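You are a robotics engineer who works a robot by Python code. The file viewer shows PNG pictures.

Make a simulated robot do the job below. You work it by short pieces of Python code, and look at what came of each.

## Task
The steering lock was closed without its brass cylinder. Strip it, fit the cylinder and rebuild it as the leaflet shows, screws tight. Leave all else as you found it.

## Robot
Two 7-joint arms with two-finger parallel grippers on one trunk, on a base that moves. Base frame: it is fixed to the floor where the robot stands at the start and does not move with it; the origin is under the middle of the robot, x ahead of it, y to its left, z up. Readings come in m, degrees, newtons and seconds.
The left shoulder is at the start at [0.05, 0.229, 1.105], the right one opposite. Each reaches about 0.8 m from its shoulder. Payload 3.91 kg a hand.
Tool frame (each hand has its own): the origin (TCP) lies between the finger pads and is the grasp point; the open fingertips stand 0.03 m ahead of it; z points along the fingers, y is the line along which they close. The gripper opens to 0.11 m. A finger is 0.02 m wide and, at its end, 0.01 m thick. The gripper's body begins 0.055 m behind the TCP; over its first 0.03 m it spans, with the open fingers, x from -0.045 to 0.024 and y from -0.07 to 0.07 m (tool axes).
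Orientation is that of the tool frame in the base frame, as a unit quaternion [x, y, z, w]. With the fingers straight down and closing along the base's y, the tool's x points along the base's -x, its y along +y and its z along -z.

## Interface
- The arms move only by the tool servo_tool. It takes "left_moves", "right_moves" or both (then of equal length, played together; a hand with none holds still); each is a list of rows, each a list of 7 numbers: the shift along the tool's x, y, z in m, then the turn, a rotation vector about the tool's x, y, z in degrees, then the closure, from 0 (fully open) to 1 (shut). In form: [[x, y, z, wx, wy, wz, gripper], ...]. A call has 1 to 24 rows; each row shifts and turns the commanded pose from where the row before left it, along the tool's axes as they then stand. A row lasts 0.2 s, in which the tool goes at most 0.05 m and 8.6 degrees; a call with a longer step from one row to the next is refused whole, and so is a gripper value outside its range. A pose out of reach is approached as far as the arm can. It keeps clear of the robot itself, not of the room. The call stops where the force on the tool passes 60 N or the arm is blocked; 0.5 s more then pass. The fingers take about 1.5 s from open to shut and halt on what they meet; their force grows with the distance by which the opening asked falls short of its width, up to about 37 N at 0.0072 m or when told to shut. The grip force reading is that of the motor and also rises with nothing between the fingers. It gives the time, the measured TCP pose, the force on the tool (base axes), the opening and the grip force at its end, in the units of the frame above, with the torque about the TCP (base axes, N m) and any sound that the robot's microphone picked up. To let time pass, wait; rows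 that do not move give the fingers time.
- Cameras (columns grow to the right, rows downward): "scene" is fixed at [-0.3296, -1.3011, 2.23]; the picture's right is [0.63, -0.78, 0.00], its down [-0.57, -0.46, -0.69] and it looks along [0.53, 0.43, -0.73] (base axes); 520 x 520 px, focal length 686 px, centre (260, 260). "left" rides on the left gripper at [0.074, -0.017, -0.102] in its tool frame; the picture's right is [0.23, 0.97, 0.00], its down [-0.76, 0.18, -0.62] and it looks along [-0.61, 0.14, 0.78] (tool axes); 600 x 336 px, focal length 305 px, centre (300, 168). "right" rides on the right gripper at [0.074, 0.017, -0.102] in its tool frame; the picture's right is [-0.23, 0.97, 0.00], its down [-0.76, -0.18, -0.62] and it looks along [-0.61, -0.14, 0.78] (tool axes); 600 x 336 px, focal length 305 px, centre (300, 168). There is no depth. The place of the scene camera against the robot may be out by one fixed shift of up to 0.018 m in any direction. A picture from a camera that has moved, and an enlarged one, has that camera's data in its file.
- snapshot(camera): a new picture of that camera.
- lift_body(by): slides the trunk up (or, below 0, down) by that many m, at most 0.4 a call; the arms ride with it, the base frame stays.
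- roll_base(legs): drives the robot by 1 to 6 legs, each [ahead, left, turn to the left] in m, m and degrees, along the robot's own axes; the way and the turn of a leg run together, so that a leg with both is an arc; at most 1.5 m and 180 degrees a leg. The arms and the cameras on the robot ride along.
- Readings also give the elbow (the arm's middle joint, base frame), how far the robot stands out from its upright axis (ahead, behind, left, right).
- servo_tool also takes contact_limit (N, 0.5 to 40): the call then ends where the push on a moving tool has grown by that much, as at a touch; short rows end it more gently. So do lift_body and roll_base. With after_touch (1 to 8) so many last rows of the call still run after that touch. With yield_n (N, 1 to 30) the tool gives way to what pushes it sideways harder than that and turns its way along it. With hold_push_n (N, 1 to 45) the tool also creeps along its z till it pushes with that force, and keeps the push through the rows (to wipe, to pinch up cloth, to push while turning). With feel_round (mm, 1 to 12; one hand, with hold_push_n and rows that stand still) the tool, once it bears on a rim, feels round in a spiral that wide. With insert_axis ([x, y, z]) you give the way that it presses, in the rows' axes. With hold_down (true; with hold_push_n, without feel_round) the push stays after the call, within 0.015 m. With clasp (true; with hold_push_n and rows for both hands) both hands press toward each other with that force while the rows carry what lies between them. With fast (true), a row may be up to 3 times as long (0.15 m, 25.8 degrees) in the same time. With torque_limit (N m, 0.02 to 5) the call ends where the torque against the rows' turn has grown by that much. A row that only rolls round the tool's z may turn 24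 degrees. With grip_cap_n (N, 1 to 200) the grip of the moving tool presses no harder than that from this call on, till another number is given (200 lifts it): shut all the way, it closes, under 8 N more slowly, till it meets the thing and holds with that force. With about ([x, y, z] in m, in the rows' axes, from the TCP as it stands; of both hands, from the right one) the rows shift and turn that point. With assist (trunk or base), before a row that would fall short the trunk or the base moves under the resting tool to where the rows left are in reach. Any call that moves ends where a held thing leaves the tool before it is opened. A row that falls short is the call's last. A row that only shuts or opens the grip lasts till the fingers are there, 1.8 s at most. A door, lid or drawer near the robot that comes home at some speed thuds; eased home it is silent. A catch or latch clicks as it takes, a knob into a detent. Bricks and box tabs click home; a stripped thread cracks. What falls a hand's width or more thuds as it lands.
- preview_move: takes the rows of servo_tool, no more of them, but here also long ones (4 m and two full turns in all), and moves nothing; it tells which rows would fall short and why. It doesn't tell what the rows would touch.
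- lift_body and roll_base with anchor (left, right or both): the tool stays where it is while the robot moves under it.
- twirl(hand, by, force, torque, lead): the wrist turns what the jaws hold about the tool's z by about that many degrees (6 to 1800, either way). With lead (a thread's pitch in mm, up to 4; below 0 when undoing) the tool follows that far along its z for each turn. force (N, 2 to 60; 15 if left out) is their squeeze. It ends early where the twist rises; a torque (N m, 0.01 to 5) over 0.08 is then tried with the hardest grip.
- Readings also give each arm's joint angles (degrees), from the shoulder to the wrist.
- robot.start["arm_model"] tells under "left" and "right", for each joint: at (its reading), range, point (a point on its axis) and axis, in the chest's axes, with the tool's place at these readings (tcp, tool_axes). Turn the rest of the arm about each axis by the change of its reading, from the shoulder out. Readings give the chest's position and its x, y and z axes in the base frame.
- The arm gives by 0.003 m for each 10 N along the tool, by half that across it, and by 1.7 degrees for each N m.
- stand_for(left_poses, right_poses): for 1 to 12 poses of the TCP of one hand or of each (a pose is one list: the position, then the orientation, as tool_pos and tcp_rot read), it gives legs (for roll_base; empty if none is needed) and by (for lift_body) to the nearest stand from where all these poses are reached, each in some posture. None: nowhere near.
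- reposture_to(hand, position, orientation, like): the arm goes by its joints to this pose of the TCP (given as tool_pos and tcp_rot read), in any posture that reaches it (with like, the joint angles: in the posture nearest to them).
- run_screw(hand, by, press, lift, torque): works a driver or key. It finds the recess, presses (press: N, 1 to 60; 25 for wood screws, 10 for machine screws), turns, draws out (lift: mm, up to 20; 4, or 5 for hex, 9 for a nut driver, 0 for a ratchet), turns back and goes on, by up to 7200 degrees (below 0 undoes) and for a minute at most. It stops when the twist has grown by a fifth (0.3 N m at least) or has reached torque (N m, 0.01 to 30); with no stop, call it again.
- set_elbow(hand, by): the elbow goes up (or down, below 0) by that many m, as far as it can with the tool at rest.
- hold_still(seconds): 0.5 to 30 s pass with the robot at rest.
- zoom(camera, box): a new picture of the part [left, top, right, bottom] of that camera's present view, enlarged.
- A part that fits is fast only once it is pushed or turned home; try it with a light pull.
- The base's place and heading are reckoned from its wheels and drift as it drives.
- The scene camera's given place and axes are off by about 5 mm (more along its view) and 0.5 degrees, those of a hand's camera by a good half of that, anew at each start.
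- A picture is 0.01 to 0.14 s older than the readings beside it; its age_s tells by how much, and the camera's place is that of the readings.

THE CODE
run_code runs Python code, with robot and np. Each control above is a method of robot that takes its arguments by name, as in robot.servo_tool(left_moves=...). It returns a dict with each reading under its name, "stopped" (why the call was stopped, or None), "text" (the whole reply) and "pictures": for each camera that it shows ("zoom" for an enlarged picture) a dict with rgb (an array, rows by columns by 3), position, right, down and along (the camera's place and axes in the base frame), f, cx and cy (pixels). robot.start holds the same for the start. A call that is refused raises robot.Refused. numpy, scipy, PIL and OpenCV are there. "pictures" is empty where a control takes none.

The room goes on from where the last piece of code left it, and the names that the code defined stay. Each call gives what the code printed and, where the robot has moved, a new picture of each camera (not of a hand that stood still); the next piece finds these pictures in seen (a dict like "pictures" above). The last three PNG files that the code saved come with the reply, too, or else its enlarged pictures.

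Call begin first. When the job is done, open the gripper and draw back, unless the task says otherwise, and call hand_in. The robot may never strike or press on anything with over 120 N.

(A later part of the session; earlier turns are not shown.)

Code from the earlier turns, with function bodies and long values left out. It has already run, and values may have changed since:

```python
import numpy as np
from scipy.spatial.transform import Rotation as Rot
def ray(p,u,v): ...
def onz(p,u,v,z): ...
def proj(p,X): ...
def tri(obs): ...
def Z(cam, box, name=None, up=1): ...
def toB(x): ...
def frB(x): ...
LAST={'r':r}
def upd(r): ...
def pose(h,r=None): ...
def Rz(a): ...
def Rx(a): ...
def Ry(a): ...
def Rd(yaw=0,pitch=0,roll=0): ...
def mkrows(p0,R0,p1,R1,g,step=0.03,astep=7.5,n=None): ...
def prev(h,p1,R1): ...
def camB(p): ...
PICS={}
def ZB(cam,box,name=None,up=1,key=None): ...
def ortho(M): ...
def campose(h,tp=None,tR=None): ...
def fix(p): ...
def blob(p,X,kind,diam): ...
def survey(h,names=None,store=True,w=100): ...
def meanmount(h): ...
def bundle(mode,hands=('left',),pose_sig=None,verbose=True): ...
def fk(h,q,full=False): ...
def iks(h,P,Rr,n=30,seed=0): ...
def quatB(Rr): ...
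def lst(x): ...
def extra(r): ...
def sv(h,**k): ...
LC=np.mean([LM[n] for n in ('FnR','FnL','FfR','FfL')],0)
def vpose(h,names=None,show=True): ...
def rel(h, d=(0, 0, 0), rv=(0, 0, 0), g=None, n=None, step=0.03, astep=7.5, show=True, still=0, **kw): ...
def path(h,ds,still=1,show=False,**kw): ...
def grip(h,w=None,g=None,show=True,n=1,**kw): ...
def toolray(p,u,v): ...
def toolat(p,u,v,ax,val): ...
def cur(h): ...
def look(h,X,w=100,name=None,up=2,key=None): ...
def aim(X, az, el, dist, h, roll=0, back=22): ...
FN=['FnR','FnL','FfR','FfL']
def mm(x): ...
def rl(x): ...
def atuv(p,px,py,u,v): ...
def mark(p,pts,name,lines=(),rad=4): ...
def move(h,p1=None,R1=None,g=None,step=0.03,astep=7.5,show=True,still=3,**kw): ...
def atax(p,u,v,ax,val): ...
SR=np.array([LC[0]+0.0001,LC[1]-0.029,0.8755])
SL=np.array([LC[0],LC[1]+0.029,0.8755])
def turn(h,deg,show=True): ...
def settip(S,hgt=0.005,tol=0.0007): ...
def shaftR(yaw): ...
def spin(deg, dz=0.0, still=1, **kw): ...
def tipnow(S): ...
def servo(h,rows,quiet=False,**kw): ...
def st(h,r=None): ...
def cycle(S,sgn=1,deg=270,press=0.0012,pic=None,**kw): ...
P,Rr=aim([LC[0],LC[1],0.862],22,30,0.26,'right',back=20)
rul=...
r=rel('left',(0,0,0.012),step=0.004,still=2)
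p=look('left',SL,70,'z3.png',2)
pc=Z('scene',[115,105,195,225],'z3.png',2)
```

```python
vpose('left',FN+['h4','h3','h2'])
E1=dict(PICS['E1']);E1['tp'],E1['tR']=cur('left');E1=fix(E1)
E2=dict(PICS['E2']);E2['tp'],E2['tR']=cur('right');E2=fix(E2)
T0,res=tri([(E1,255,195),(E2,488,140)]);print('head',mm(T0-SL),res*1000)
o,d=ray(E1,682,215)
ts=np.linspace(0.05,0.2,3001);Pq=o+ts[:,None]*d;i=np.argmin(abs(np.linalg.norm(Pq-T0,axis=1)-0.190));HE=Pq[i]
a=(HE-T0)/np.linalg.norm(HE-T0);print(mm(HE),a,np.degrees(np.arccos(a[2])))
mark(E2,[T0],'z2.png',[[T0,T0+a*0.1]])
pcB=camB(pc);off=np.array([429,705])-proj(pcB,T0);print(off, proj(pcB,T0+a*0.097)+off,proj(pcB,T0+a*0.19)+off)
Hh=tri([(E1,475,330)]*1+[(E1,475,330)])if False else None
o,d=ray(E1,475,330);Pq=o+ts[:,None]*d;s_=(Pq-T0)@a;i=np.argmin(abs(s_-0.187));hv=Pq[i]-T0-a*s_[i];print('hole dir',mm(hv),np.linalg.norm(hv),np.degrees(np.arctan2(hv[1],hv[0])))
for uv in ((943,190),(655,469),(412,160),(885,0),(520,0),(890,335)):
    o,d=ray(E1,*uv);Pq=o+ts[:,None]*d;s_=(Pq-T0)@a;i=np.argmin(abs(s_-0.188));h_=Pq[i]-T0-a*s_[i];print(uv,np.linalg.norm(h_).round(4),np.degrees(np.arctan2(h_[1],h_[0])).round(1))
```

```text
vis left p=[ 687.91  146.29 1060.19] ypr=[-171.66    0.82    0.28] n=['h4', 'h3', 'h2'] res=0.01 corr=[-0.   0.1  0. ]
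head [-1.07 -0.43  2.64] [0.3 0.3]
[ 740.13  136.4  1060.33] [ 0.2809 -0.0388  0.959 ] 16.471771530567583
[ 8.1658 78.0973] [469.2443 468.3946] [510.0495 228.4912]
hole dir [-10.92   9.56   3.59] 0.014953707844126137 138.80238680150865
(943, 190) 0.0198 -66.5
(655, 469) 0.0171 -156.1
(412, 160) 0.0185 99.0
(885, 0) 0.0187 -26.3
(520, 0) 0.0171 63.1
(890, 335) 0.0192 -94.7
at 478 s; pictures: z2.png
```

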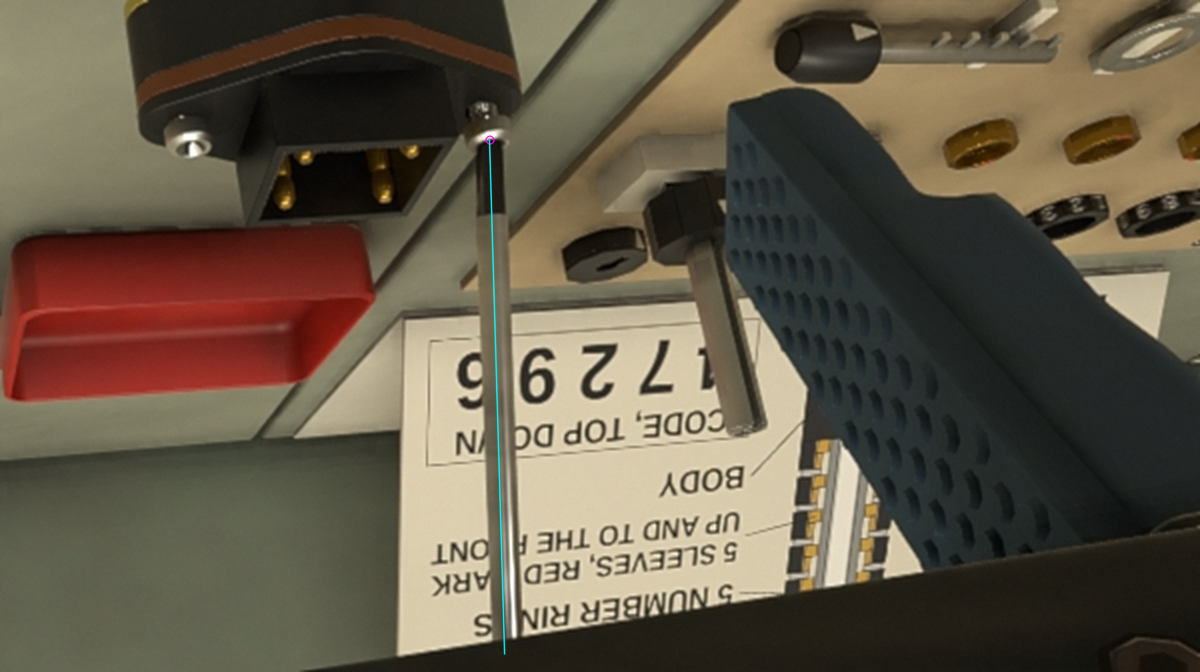

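```python
r=rel('left',(-0.005,0,0.075),step=0.02,still=1)
grip('left',0.09)
def alongR(a,yaw):
    z=np.array([0,0,1.]);rv=np.cross(z,a);rv=rv/np.linalg.norm(rv)*np.arccos(a[2])
    return Rot.from_rotvec(rv).as_matrix()@Rd(yaw)
RA=alongR(a,150)
PA=T0+a*0.171
prev('left',PA+a*0.085,RA)
r=move('left',PA+a*0.085,RA,step=0.02);print(r['left_joint angles'])
p=look('left',T0+a*0.19,240,'z1.png',2,'E3');mark(p,[T0+a*0.19,T0+a*0.202,T0],'z1.png')
p=look('right',T0+a*0.04,200,'z2.png',2);mark(p,[T0],'z2.png',[[T0,T0+a*0.1]])
```

```text
left p=[ 683.   144.9 1135.4] ypr=[-171.6    0.8    0.3] F=[-0.9  0.2 -0.4] M=[-0.   -0.03 -0.02] open=0.0 gf=20.4
left p=[ 682.8  144.8 1135.5] ypr=[-171.6    0.8    0.3] F=[-0.3 -0.1 -0.1] M=[ 0.02  0.   -0.02] open=89.8 gf=0.1
every row is in reach
left p=[ 758.3  134.9 1123.8] ypr=[148.6 -15.3   6.4] F=[-0.5 -0.1 -0.2] M=[-0.01  0.02 -0.03] open=89.8 gf=0.1
[107.7, 26.5, -97.7, 77.2, -63.3, 106.1, 21.4]
at 483 s; pictures: scene, left, z1.png, z2.png
```

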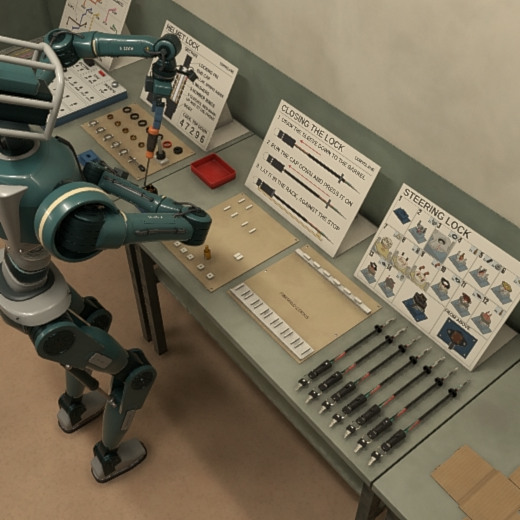

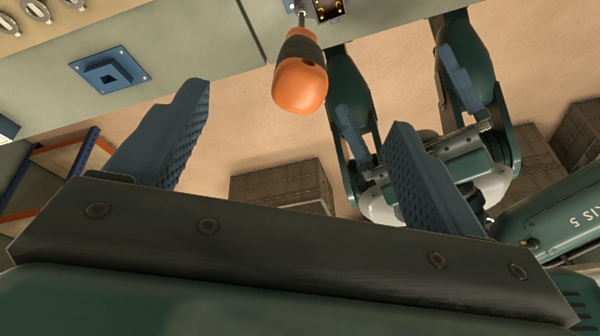

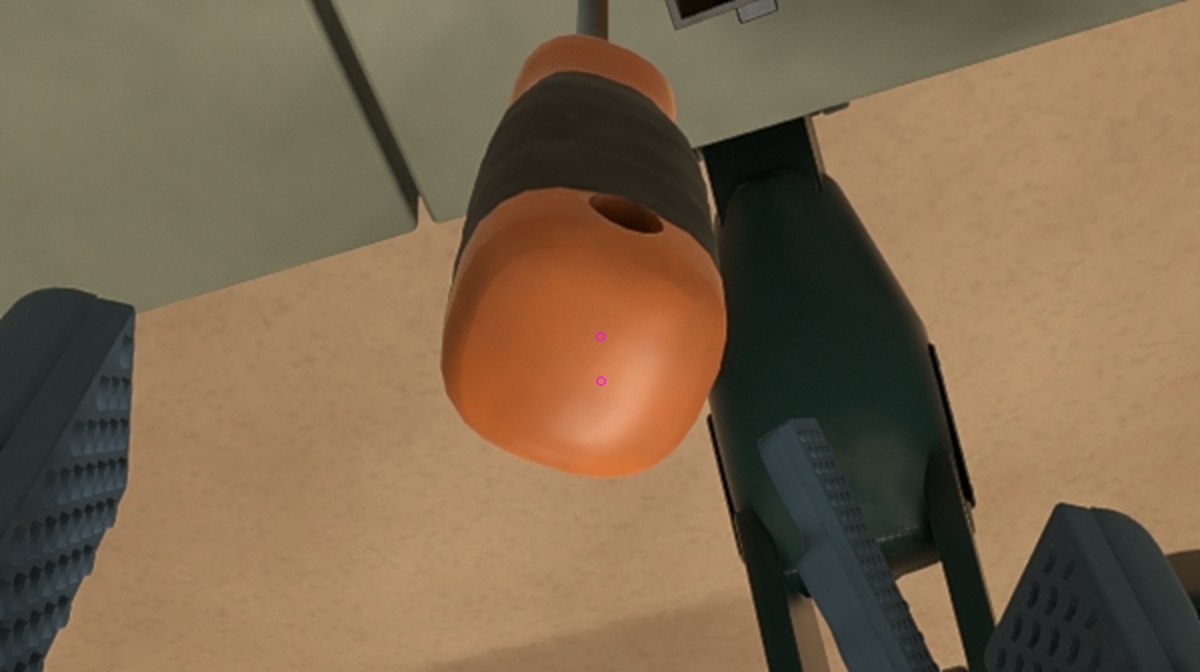

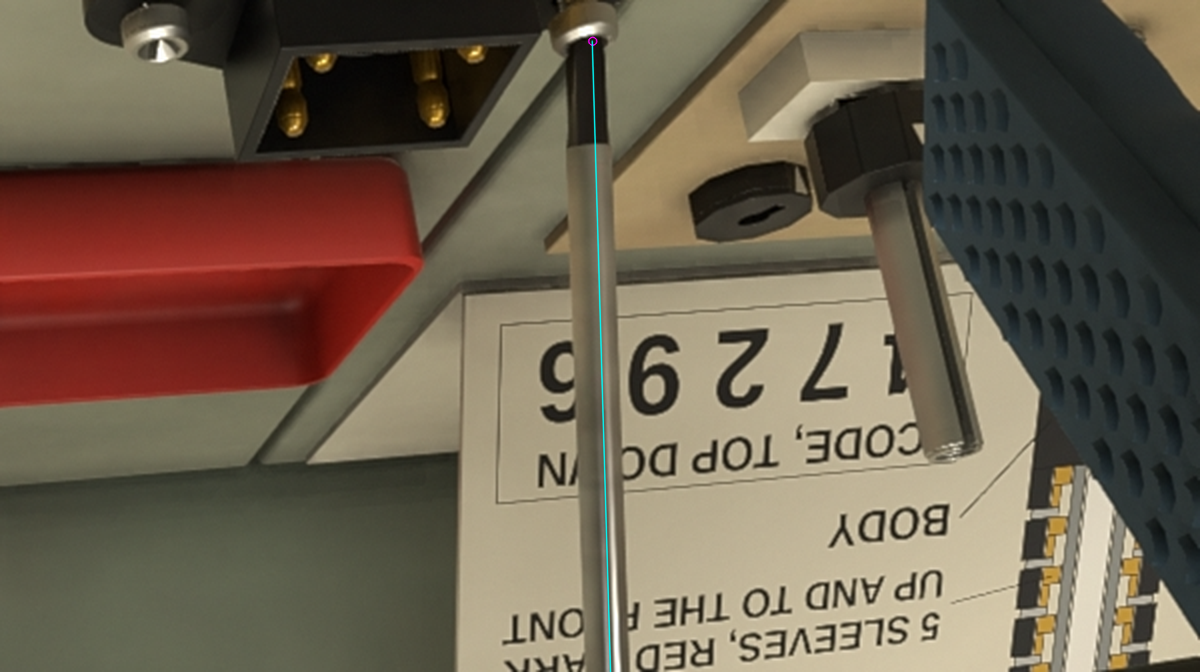

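```python
E3=PICS['E3'];pl,Rl=pose('left')
HE2,res=tri([(E1,682,215),(E3,584,333)]);print(mm(HE2),res*1000,mm(HE),np.linalg.norm(HE2-T0))
c0=dict(cam='left',cx=300,cy=168,f=305.1)
print('old hole',mm(toolat(c0,304,147,2,-0.017)),'later',mm(toolat(c0,306,149,2,-0.017)))
zc=(Rl.T@(HE2-pl));print('centre in tool',mm(zc))
for nm,uv in (('hole',(626,214)),('c1',(535,189)),('c2',(722,285)),('c3',(640,470)),('c4',(450,405))):
    q=toolat(E3,*uv,2,zc[2]+0.002)-zc;print(nm,mm(q),np.degrees(np.arctan2(q[1],q[0])).round(1))
```

```text
[ 740.83  137.37 1060.88] [0.9 0.9] [ 740.13  136.4  1060.33] 0.190677426659068
old hole [ 14.82  -2.75 -17.  ] later [ 14.14  -1.86 -17.  ]
centre in tool [ 1.03 -0.3  65.33]
hole [14.38  0.77  2.  ] 3.1
c1 [14.82 -9.87  2.  ] -33.6
c2 [ 8.82 13.7   2.  ] 57.2
c3 [-16.8   10.32   2.  ] 148.4
c4 [-13.35 -14.67   2.  ] -132.3
at 483 s; pictures: none, as the robot has not moved
```

```python
a=((HE2+HE)/2-T0);a/=np.linalg.norm(a)
RA=alongR(a,150)@Rz(13);PA=T0+a*0.168
r=move('left',PA+a*0.075,RA,step=0.02,g=1-0.06/0.11)
r=move('left',PA+a*0.03,RA,step=0.01,contact_limit=3)
r=move('left',PA,RA,step=0.01,contact_limit=3)
pl,Rl=pose('left');print(mm(Rl.T@(PA-pl)))
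p=look('left',PA,300,'z1.png',2,'E4');mark(p,[T0+a*0.19,T0+a*0.202,T0],'z1.png')
```

```text
left p=[ 755.9  133.4 1110.4] ypr=[136.2 -13.2   9.4] F=[ 0.3  0.8 -0.5] M=[-0.03 -0.01  0.  ] open=59.6 gf=0.1
left p=[ 742.2  137.5 1068.4] ypr=[135.6 -13.5   9.9] F=[ 0.8 -0.   0.6] M=[-0.   -0.03  0.02] open=59.6 gf=0.1
left p=[ 734.4  137.5 1039.7] ypr=[136.1 -13.6   9.9] F=[-0.4  0.   0.1] M=[ 0.02  0.02 -0.01] open=59.6 gf=0.1
[-0.15 -0.11  0.54]
at 488 s; pictures: scene, left, z1.png
```

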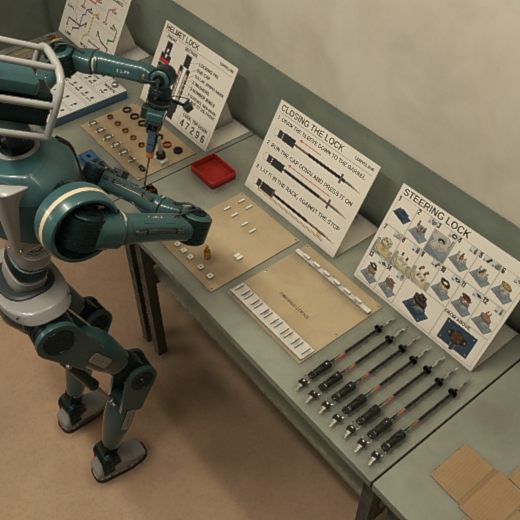

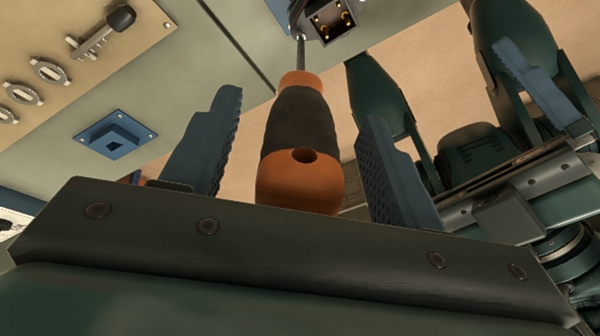

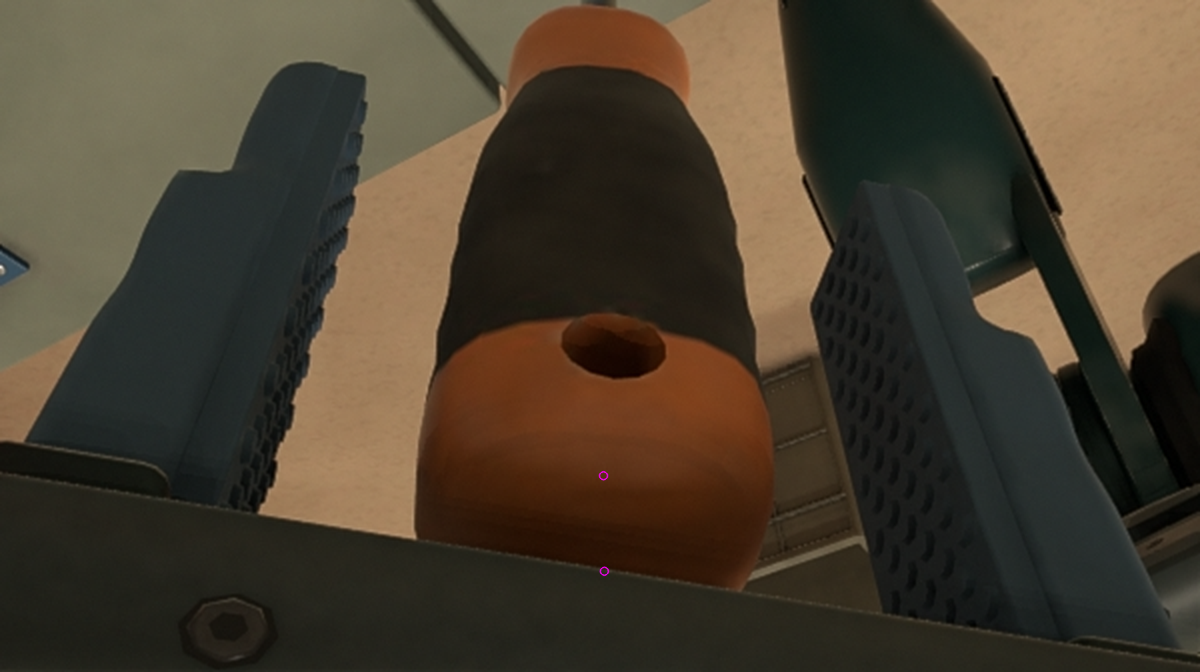

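```python
grip('left',0,grip_cap_n=8)
grip('left',0,grip_cap_n=200,n=3)
r=rel('left',a*0.012,step=0.002,contact_limit=5,still=2)
p=look('right',SL,70,'z2.png',2,'A1');mark(p,[],'z2.png',rul)
p=look('left',T0+a*0.012,100,'z3.png',2,'A2')
```

```text
left p=[ 734.4  137.6 1039.8] ypr=[136.1 -13.6   9.9] F=[-0.4  0.2  0.1] M=[ 0.   -0.02  0.02] open=32.7 gf=9.5
left p=[ 734.4  137.6 1039.7] ypr=[136.1 -13.6   9.9] F=[-0.1 -0.5 -0.6] M=[ 0.03 -0.03 -0.01] open=32.2 gf=35.4
left p=[ 738.8  137.  1050.5] ypr=[136.1 -13.6   9.9] F=[-0.3 -0.3 -0.9] M=[ 0.   -0.02  0.03] open=32.2 gf=35.5
at 493 s; pictures: scene, left, z2.png, z3.png
```

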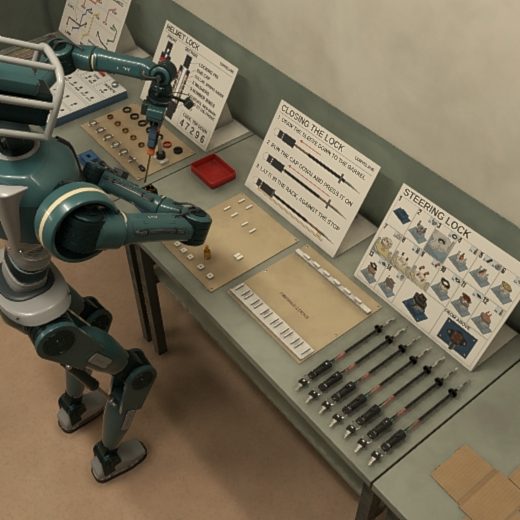

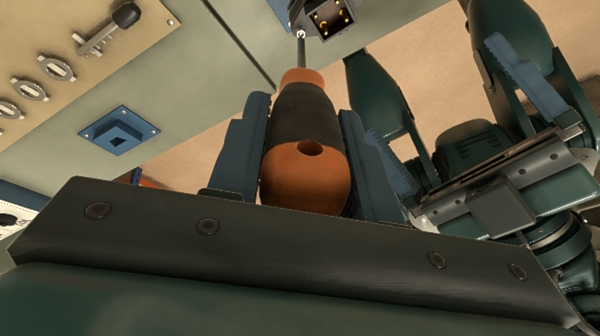

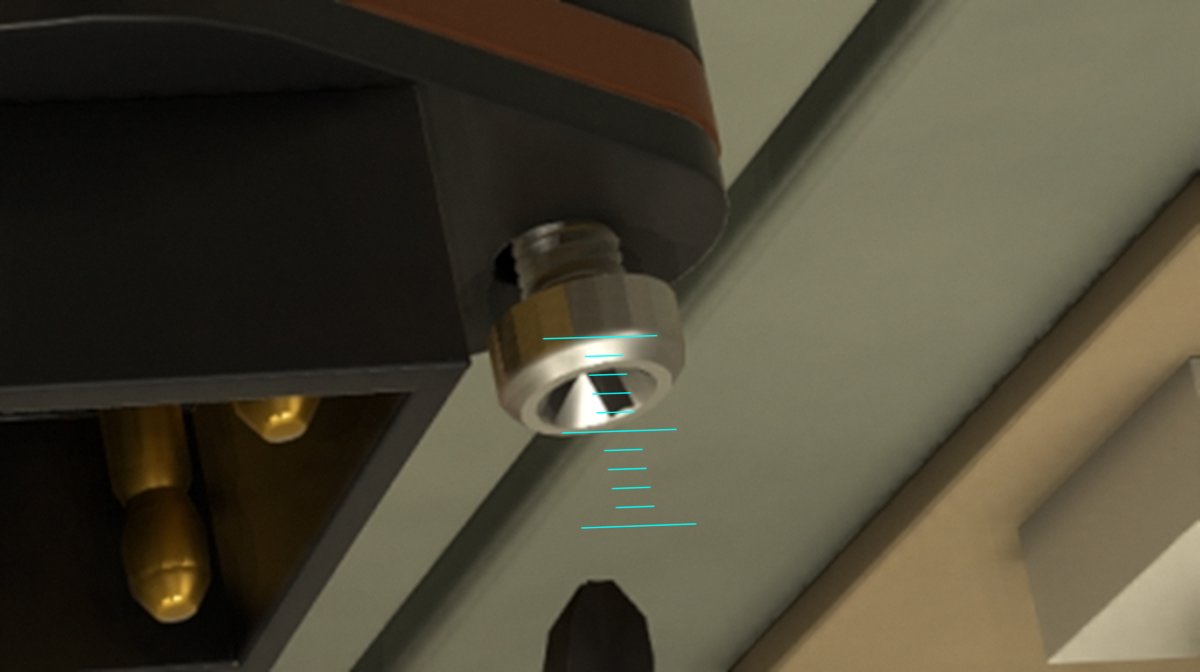

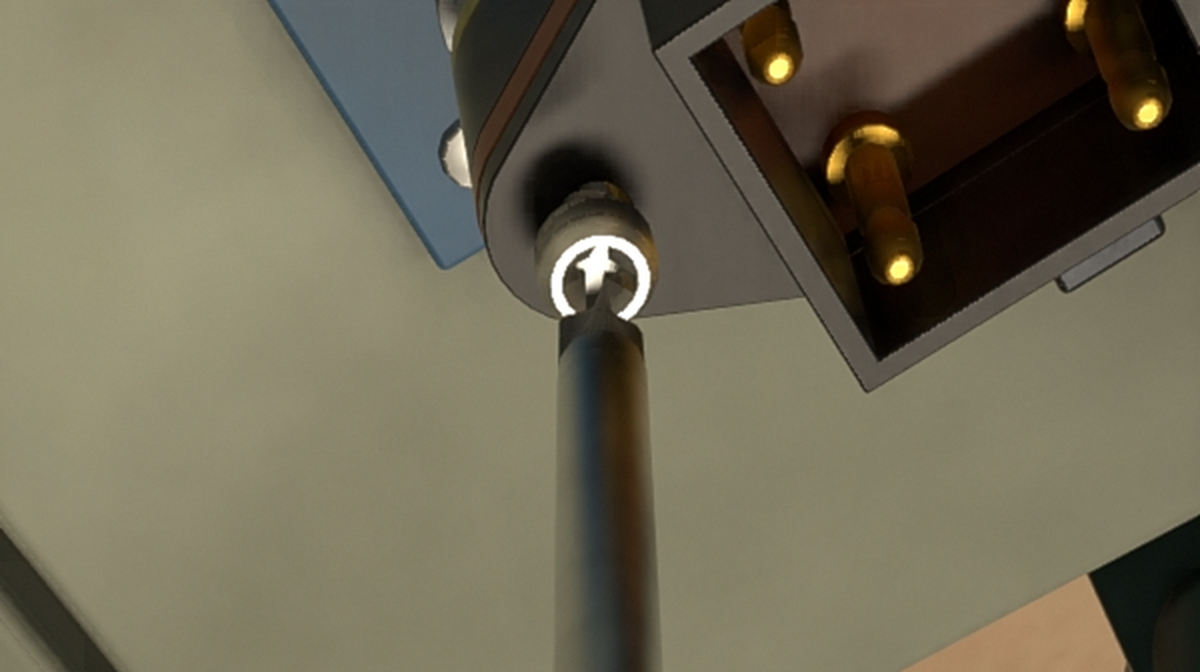

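```python
pl,Rl=pose('left')
X,res=tri([(PICS['A1'],598,580),(PICS['A2'],601,304)]);print(res*1000,mm(Rl.T@(X-pl)))
TIP=Rl.T@(X-pl)
r=rel('left',a*0.025,step=0.01)
Rr=shaftR(90)
r=move('left',SR+[0,0,0.035]-Rr@TIP,Rr,step=0.02)
Rr=shaftR(-45)
spin(-135,still=2)
r=move('left',SR+[0,0,0.016]-Rr@TIP,Rr,step=0.01);print(r['left_joint angles'])
vpose('left',FN);vpose('right',FN)
p=look('right',SR+[0,0,0.012],100,'z1.png',2,'A1')
p=look('left',SR,100,'z2.png',2,'A2');print(tipnow(SR))
pl,Rl=cur('left');mark(PICS['A1'],[pl+Rl@TIP],'z1.png');mark(PICS['A2'],[pl+Rl@TIP,SR],'z2.png')
p=look('left',pl,240,'z3.png',2,'HG')
```

```text
[0.2 0.2] [  0.82  -0.11 170.71]
left p=[ 745.9  135.1 1075.9] ypr=[136.1 -13.6   9.9] F=[-0.1  0.1 -0.6] M=[ 0.01 -0.02  0.01] open=32.2 gf=35.4
left p=[ 686.8   87.2 1080.3] ypr=[89.8  0.3  0.1] F=[ 0.3 -0.  -1.2] M=[-0.02  0.03  0.  ] open=32.2 gf=35.9
left p=[ 688.2   86.6 1062.5] ypr=[-45.1  -0.4  -0. ] F=[ 0.4  0.4 -0.8] M=[ 0.01  0.01 -0.01] open=32.0 gf=35.6
[95.5, 33.0, -86.2, 109.8, -83.5, 94.5, -148.2]
  vis left p=[ 688.03   87.04 1062.84] ypr=[-45.04  -0.37  -0.06] n=[] res=0.00 corr=[0. 0. 0.]
  vis right p=[598.34  62.81 956.81] ypr=[ 22.07 -39.95  -0.33] n=['FfR'] res=0.00 corr=[0.1 0.1 0.2]
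[ 0.07  0.42 16.64]
at 501 s; pictures: scene, left, z1.png, z2.png, z3.png
```

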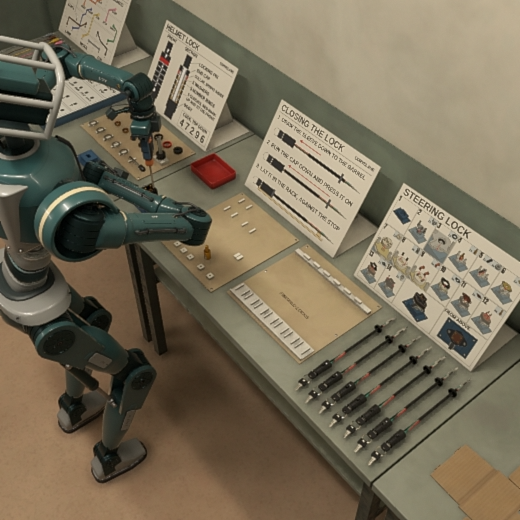

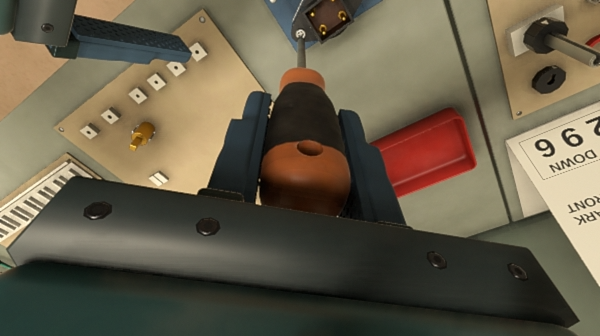

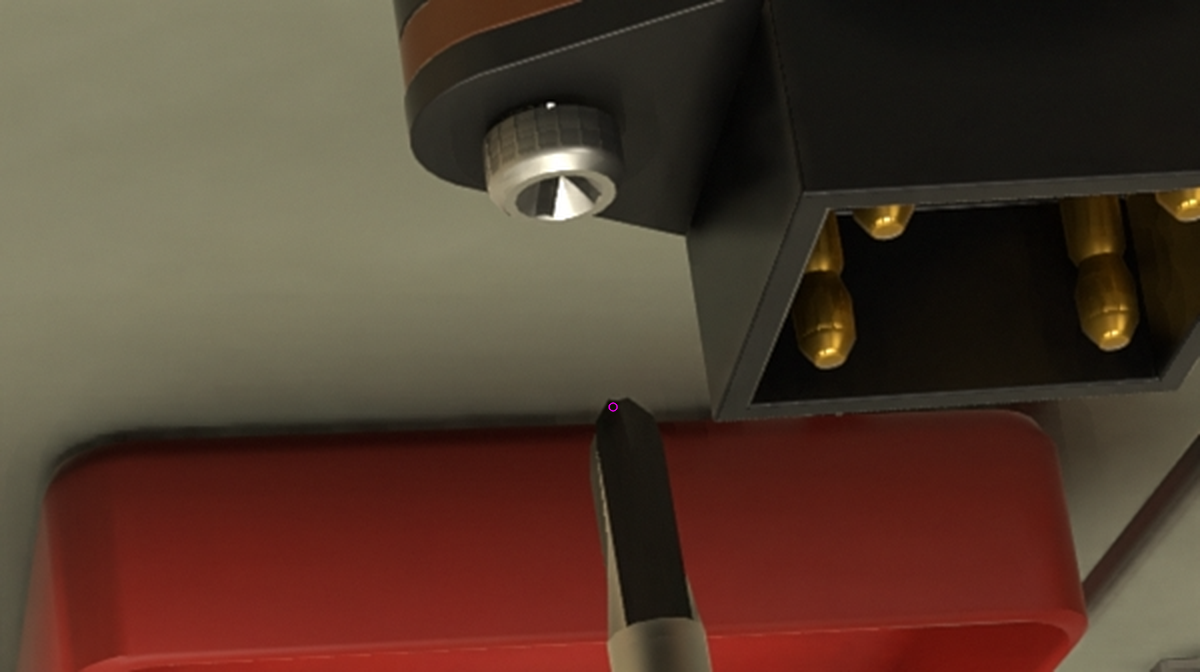

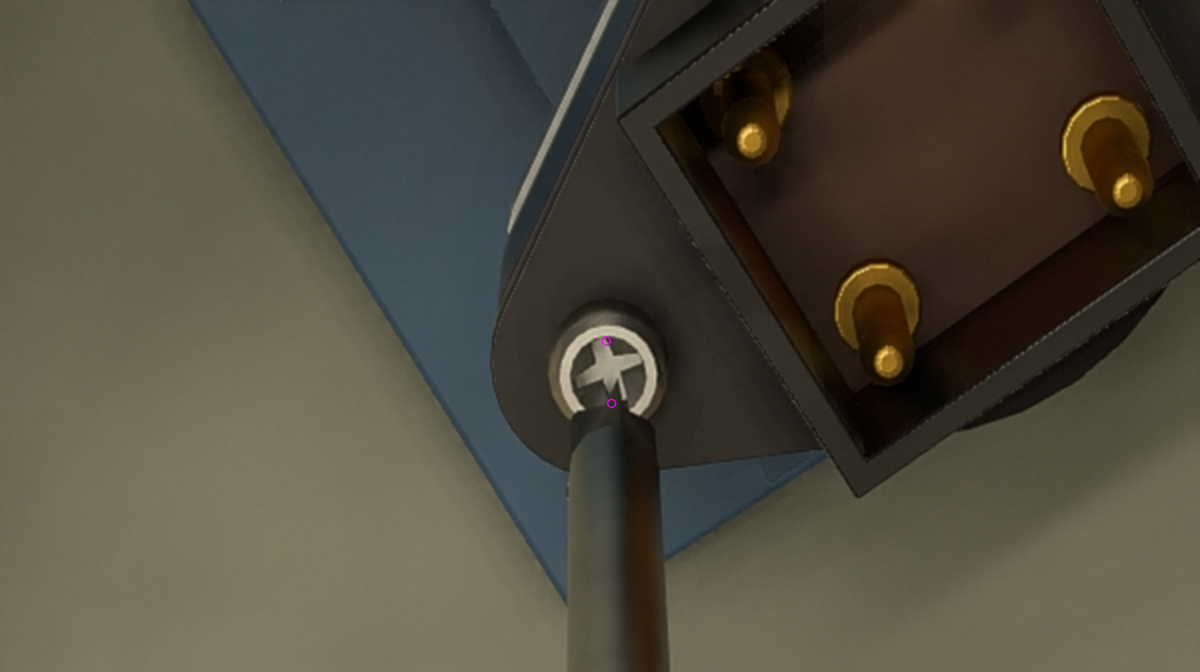

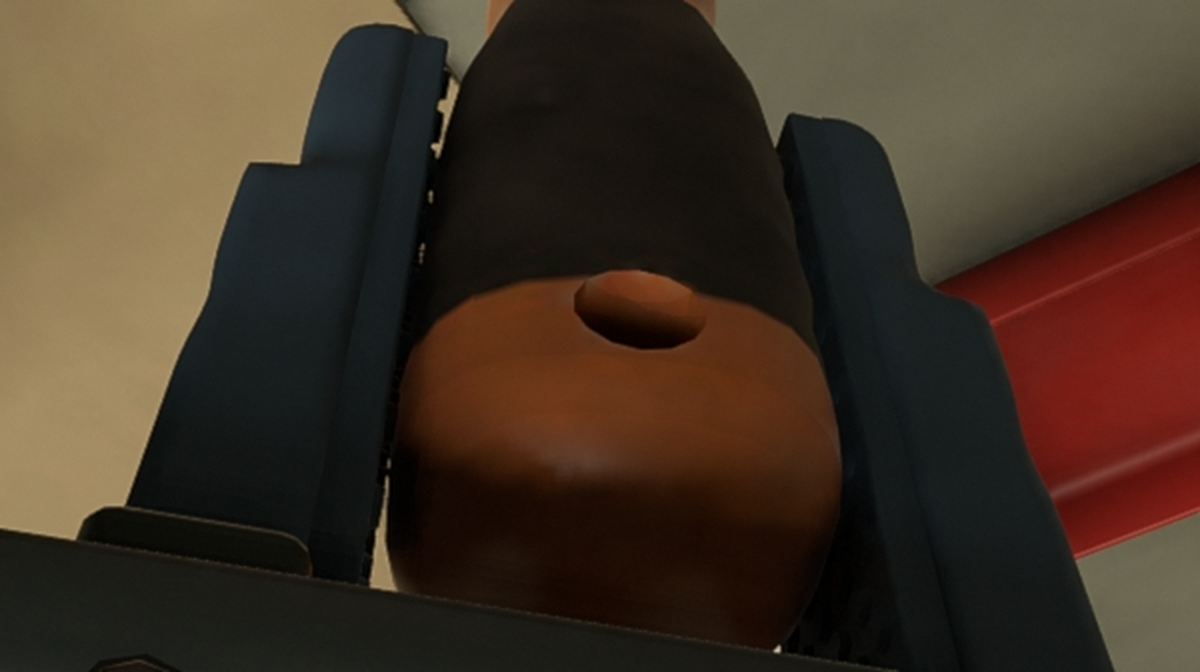

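```python
print('hole',mm(toolat(PICS['HG'],640,309,2,-0.020)))
Xs,res=tri([(PICS['A1'],559,194),(PICS['A2'],608,375)]);print('screw',res*1000,mm(Xs-SR))
X,res=tri([(PICS['A1'],619,400),(PICS['A2'],612,404)]);print('tip',res*1000,mm(X-SR), mm(Rl.T@(X-pl)))
for nm,a_,b_ in (('cnR',(803,192),(619,121)),('cfR',(715,420),(858,497))):
    Xc,res=tri([(PICS['A1'],*a_),(PICS['A2'],*b_)]);print(nm,res*1000,rl(Xc))
print(rl(onz(PICS['A1'],559,194,0.8765)),rl(onz(PICS['A2'],608,375,0.8765)))
p=look('right',[LC[0],LC[1],0.85],200,'z1.png',2)
```

```text
hole [ 16.85  -1.15 -20.  ]
screw [0.3 0.3] [ 1.85 -0.79  0.93]
tip [0.3 0.3] [ 0.14  0.64 16.28] [  0.93   0.1  171.06]
cnR [0.3 0.3] [-14.09 -18.84 885.41]
cfR [0.2 0.2] [ 17.06 -17.26 885.65]
[  1.64 -29.62 876.5 ] [  2.04 -30.02 876.5 ]
at 501 s; pictures: z1.png
```

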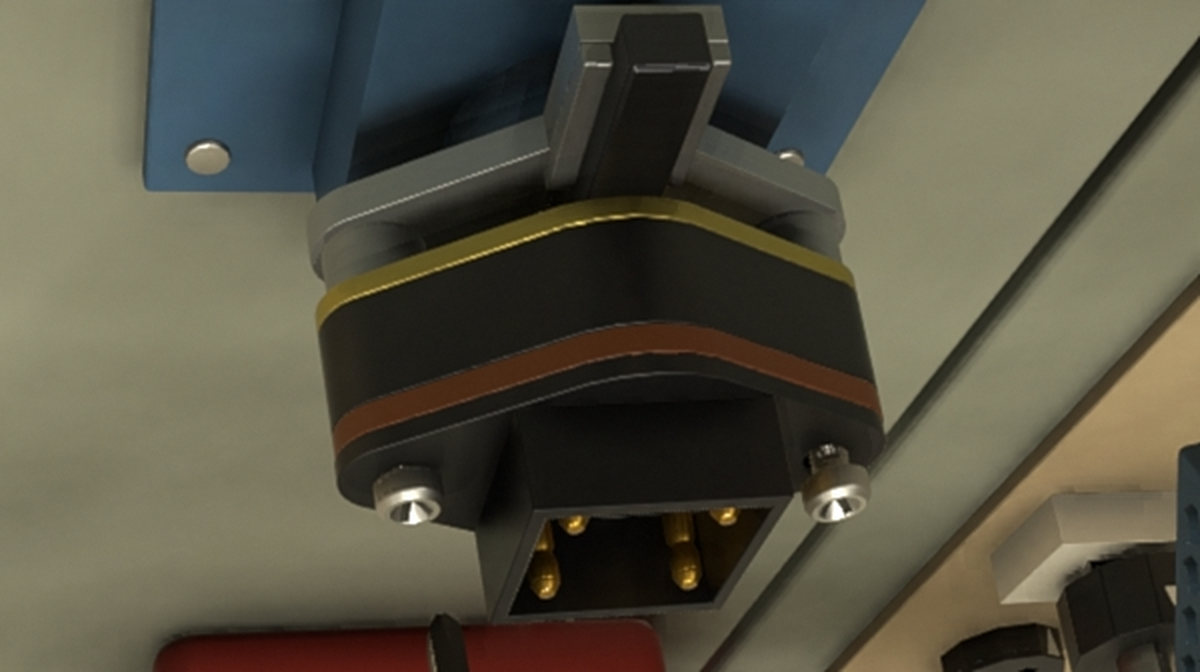

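```python
SR0=SR.copy();SL0=SL.copy()
TIP=Rl.T@(X-pl);SR=np.array([Xs[0]-0.0001,Xs[1]+0.0001,SR0[2]])
def stroke(S,sgn=1,deg=270,press=0.001,tl=0.12):
    r=rel('left',(0,0,-0.012),step=0.001,contact_limit=4,show=False,quiet=True);t1=tipnow(S);hit=bool(r['stopped'])
    if not hit: print('no touch',t1);return False,0
    rel('left',(0,0,-press),still=1,show=False)
    y0=LAST['r']['left_joint angles'][6];ok=True;log=[]
    for k in range(int(round(deg/90))):
        r=spin(sgn*90,dz=sgn*0.0001,still=1,torque_limit=tl)
        log.append((float(toB(r['left_force'])[2].round(1)),float(toB(r['left_moment'])[2].round(2))))
        if r['stopped']: ok=False;break
    print('touch',t1,'after',tipnow(S),log,'open',r['left_opening'])
    return ok,r['left_joint angles'][6]-y0
def back(S,deg,up=0.008):
    rel('left',(0,0,up),step=0.004,show=False)
    spin(deg,still=2)
    t=tipnow(S)
    if np.linalg.norm(t[:2])>1.2:
        vpose('left',FN,show=False);t=tipnow(S)
        if np.linalg.norm(t[:2])>1.0: rel('left',(-t[0]*0.7e-3,-t[1]*0.7e-3,0),still=1,show=False)
settip(SR,0.005,0.0008)
for i in range(2):
    ok,d=stroke(SR)
    if not ok: break
    back(SR,-270)
    p=look('left',SR,70,'z%d.png'%(i+1),2)
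p=look('left',pose('left')[0],240,'z3.png',2)
```

```text
tip [0.7  0.97 4.07]
  tip [-0.98 -1.12  5.86]
  tip [0.95 0.96 4.73]
  tip [-0.09  0.12  4.35]
touch [ 0.15 -0.07 -1.87] after [ 0.04  0.5  -3.06] [(-0.7, 0.0), (0.0, -0.01), (-0.2, 0.01)] open 0.032
touch [ 1.15 -0.57 -2.66] after [ 0.66 -0.72 -2.37] [(3.3, 0.01), (3.4, 0.0), (3.6, 0.0)] open 0.032
at 544 s; pictures: scene, left, z1.png, z2.png, z3.png
```

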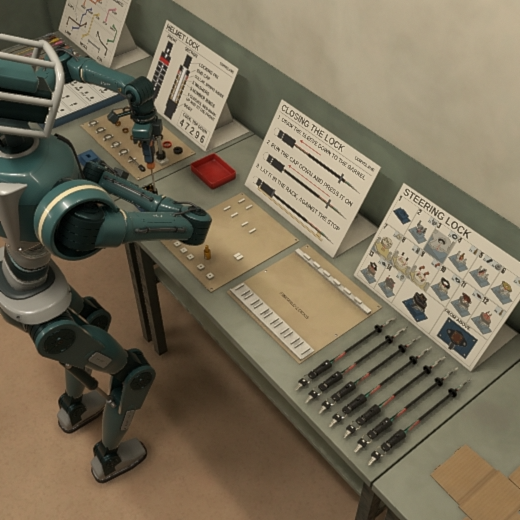

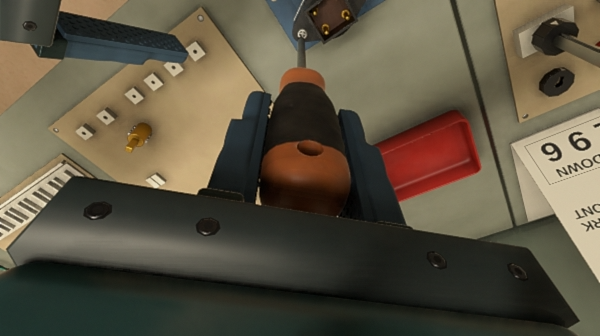

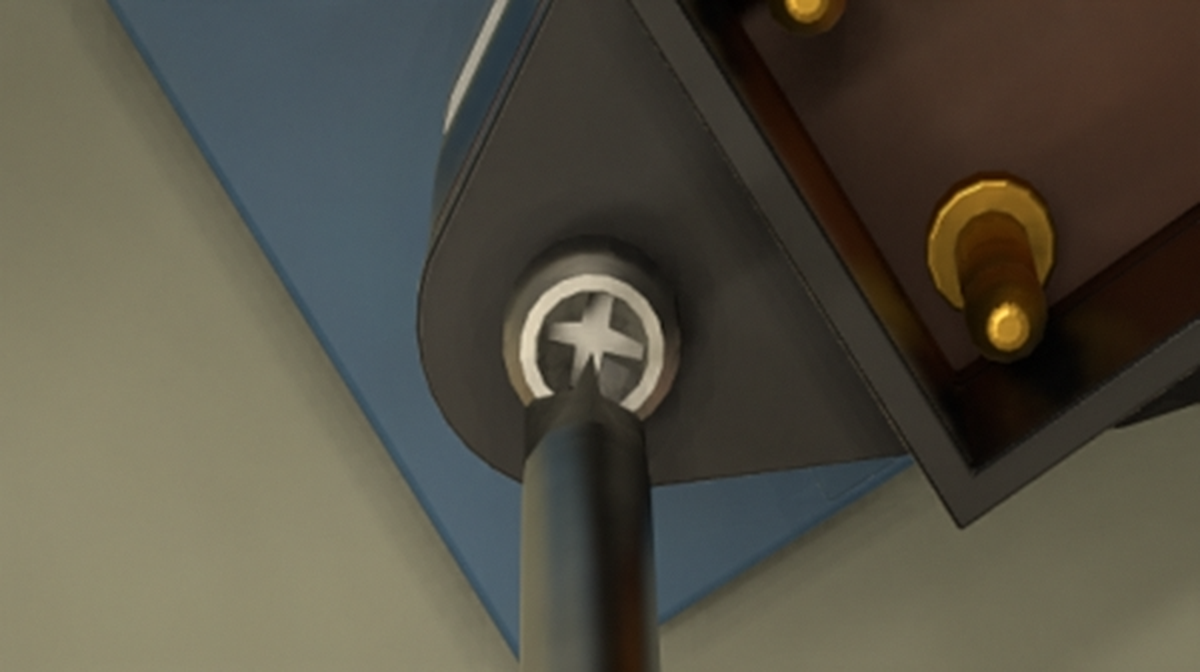

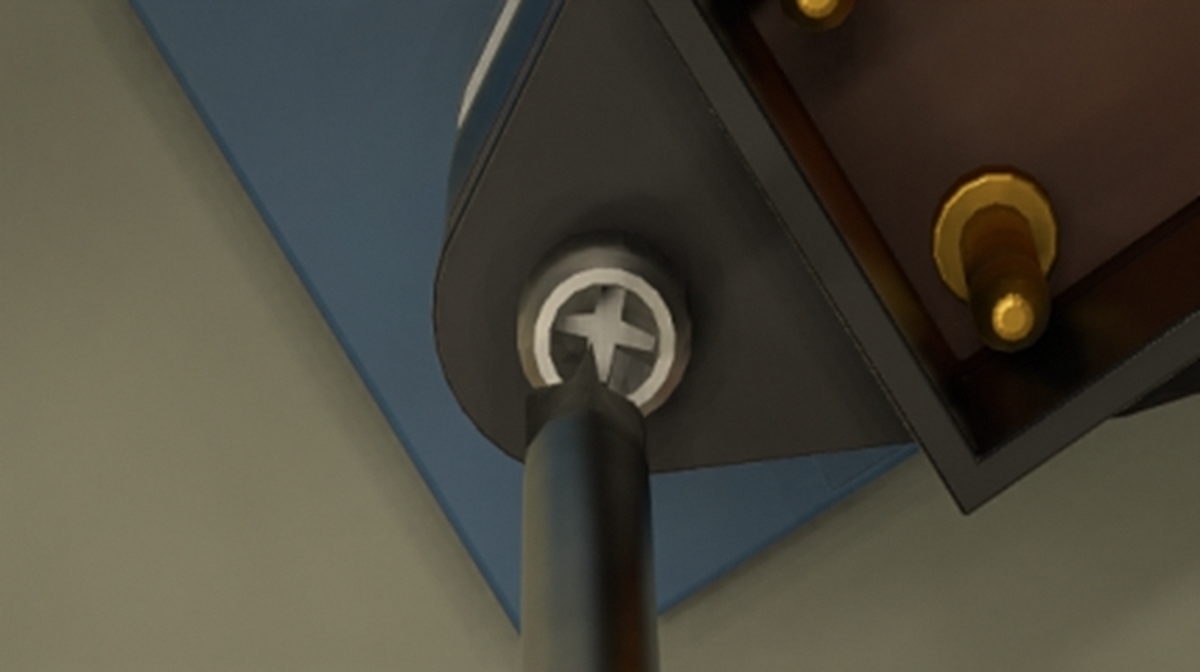

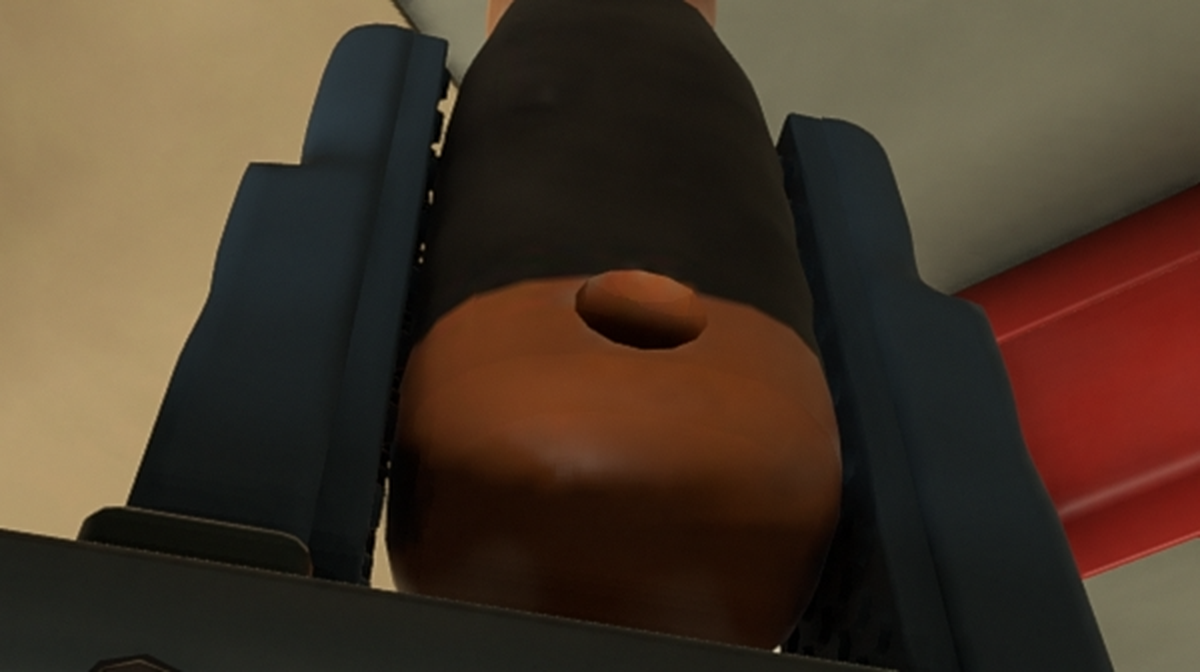

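```python
def ruler(Ss): return [[S+[0,0,k*0.001]+[0,-0.001*(3 if k%5==0 else 1),0],S+[0,0,k*0.001]+[0,0.001*(3 if k%5==0 else 1),0]] for k in range(0,11) for S in Ss]
SL=np.array([2*LC[0]-SR[0],SR[1]+0.058,SR[2]])
for i in range(2):
    ok,d=stroke(SR)
    if not ok: break
    back(SR,-270)
    vpose('right',FN,show=False)
    p=look('right',[LC[0],LC[1],0.877],110,None,2,'A1');mark(p,[],'z%d.png'%(i+1),ruler([SR,SL]))
```

```text
touch [ 0.84  0.25 -0.97] after [ 0.65 -0.42  0.44] [(3.7, -0.01), (3.4, -0.03), (2.5, -0.02)] open 0.032
touch [ 0.1   0.19 -0.07] after [ 0.21  0.41 -1.17] [(3.3, 0.02), (2.4, -0.01), (3.2, 0.0)] open 0.032
at 583 s; pictures: scene, z1.png, z2.png
```

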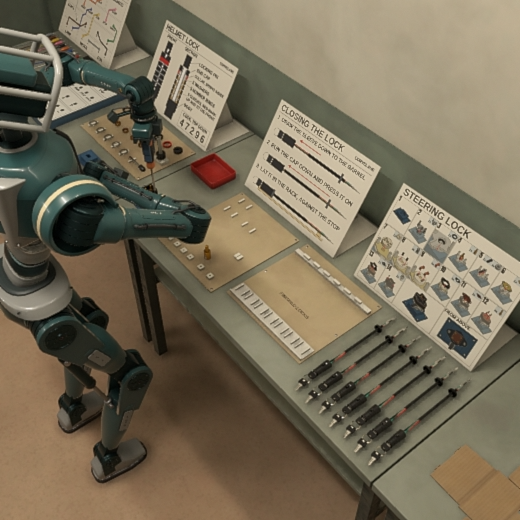

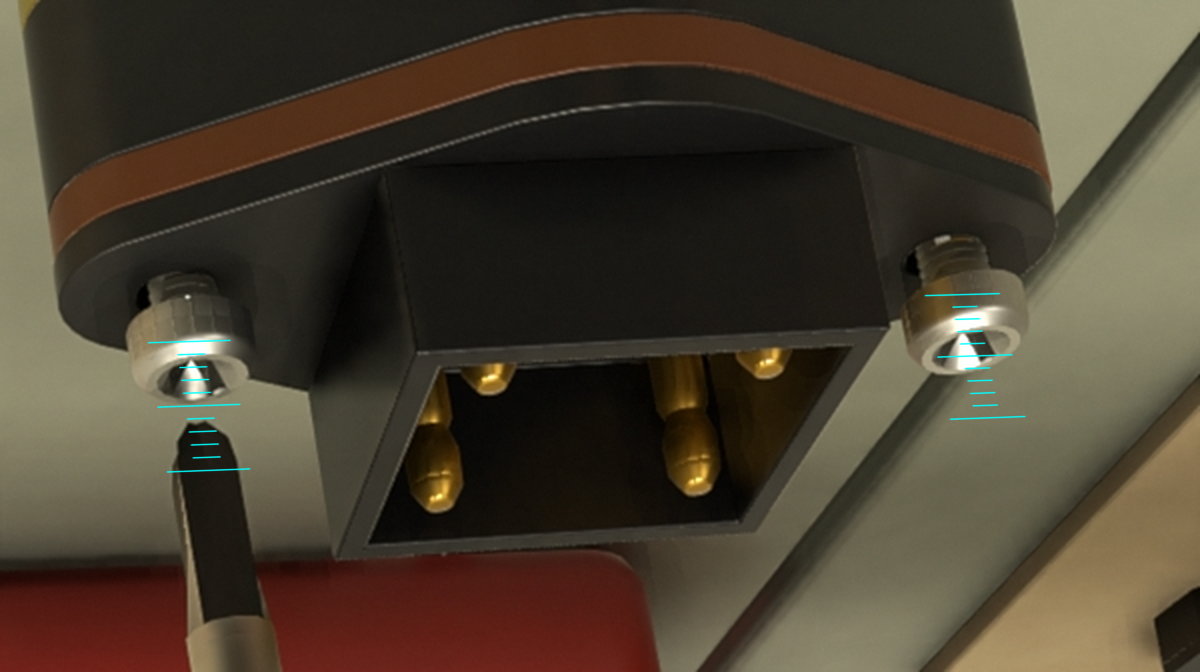

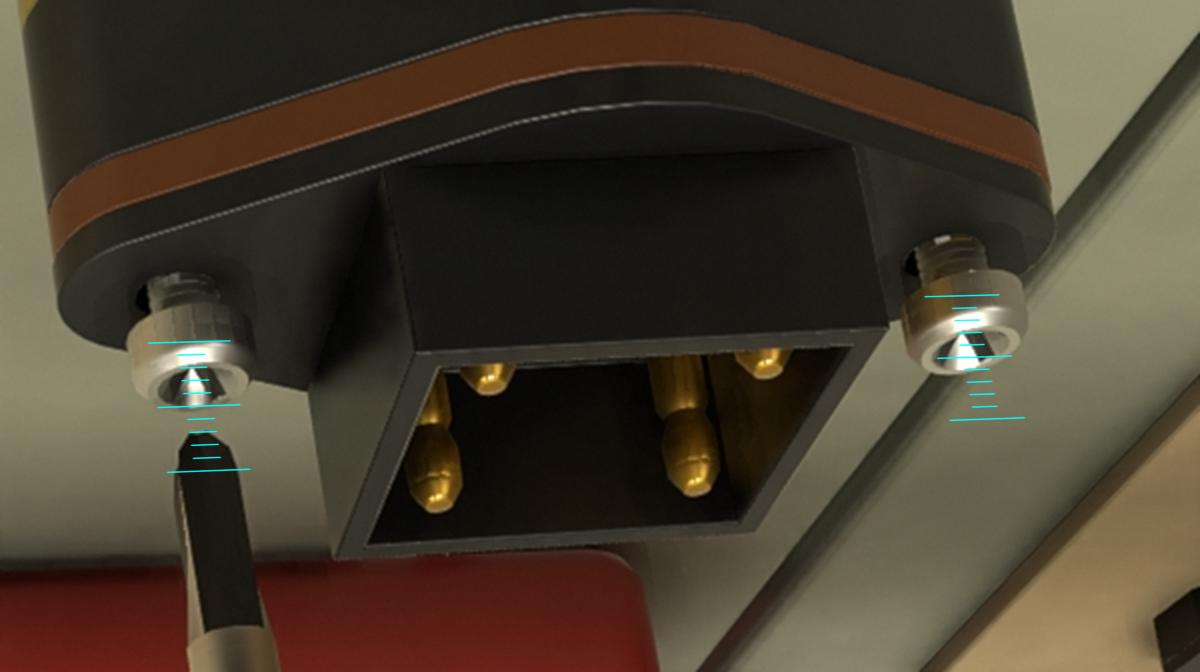

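```python
for i,dg in enumerate((270,180)):
    ok,d=stroke(SR,deg=dg,tl=0.1)
    back(SR,-(dg if ok else d),up=0.009)
    vpose('right',FN,show=False)
    p=look('right',[LC[0],LC[1],0.877],110,None,2,'A1');mark(p,[],'z%d.png'%(i+1),ruler([SR,SL]))
    if not ok: break
print(st('left'))
```

```text
touch [-0.34  0.61 -0.96] after [ 0.46 -0.18 -0.46] [(1.9, 0.0), (4.2, -0.01), (2.8, -0.03)] open 0.032
touch [-0.97 -0.39 -0.06] after [-0.98 -0.19 -0.07] [(2.8, 0.04), (3.2, 0.03)] open 0.0322
left p=[ 689.1   86.7 1054.4] ypr=[-44.9  -0.4  -0.3] F=[ 0.8 -0.  -1.5] M=[ 0.   -0.02  0.  ] open=32.2 gf=35.6
at 617 s; pictures: scene, z1.png, z2.png
```

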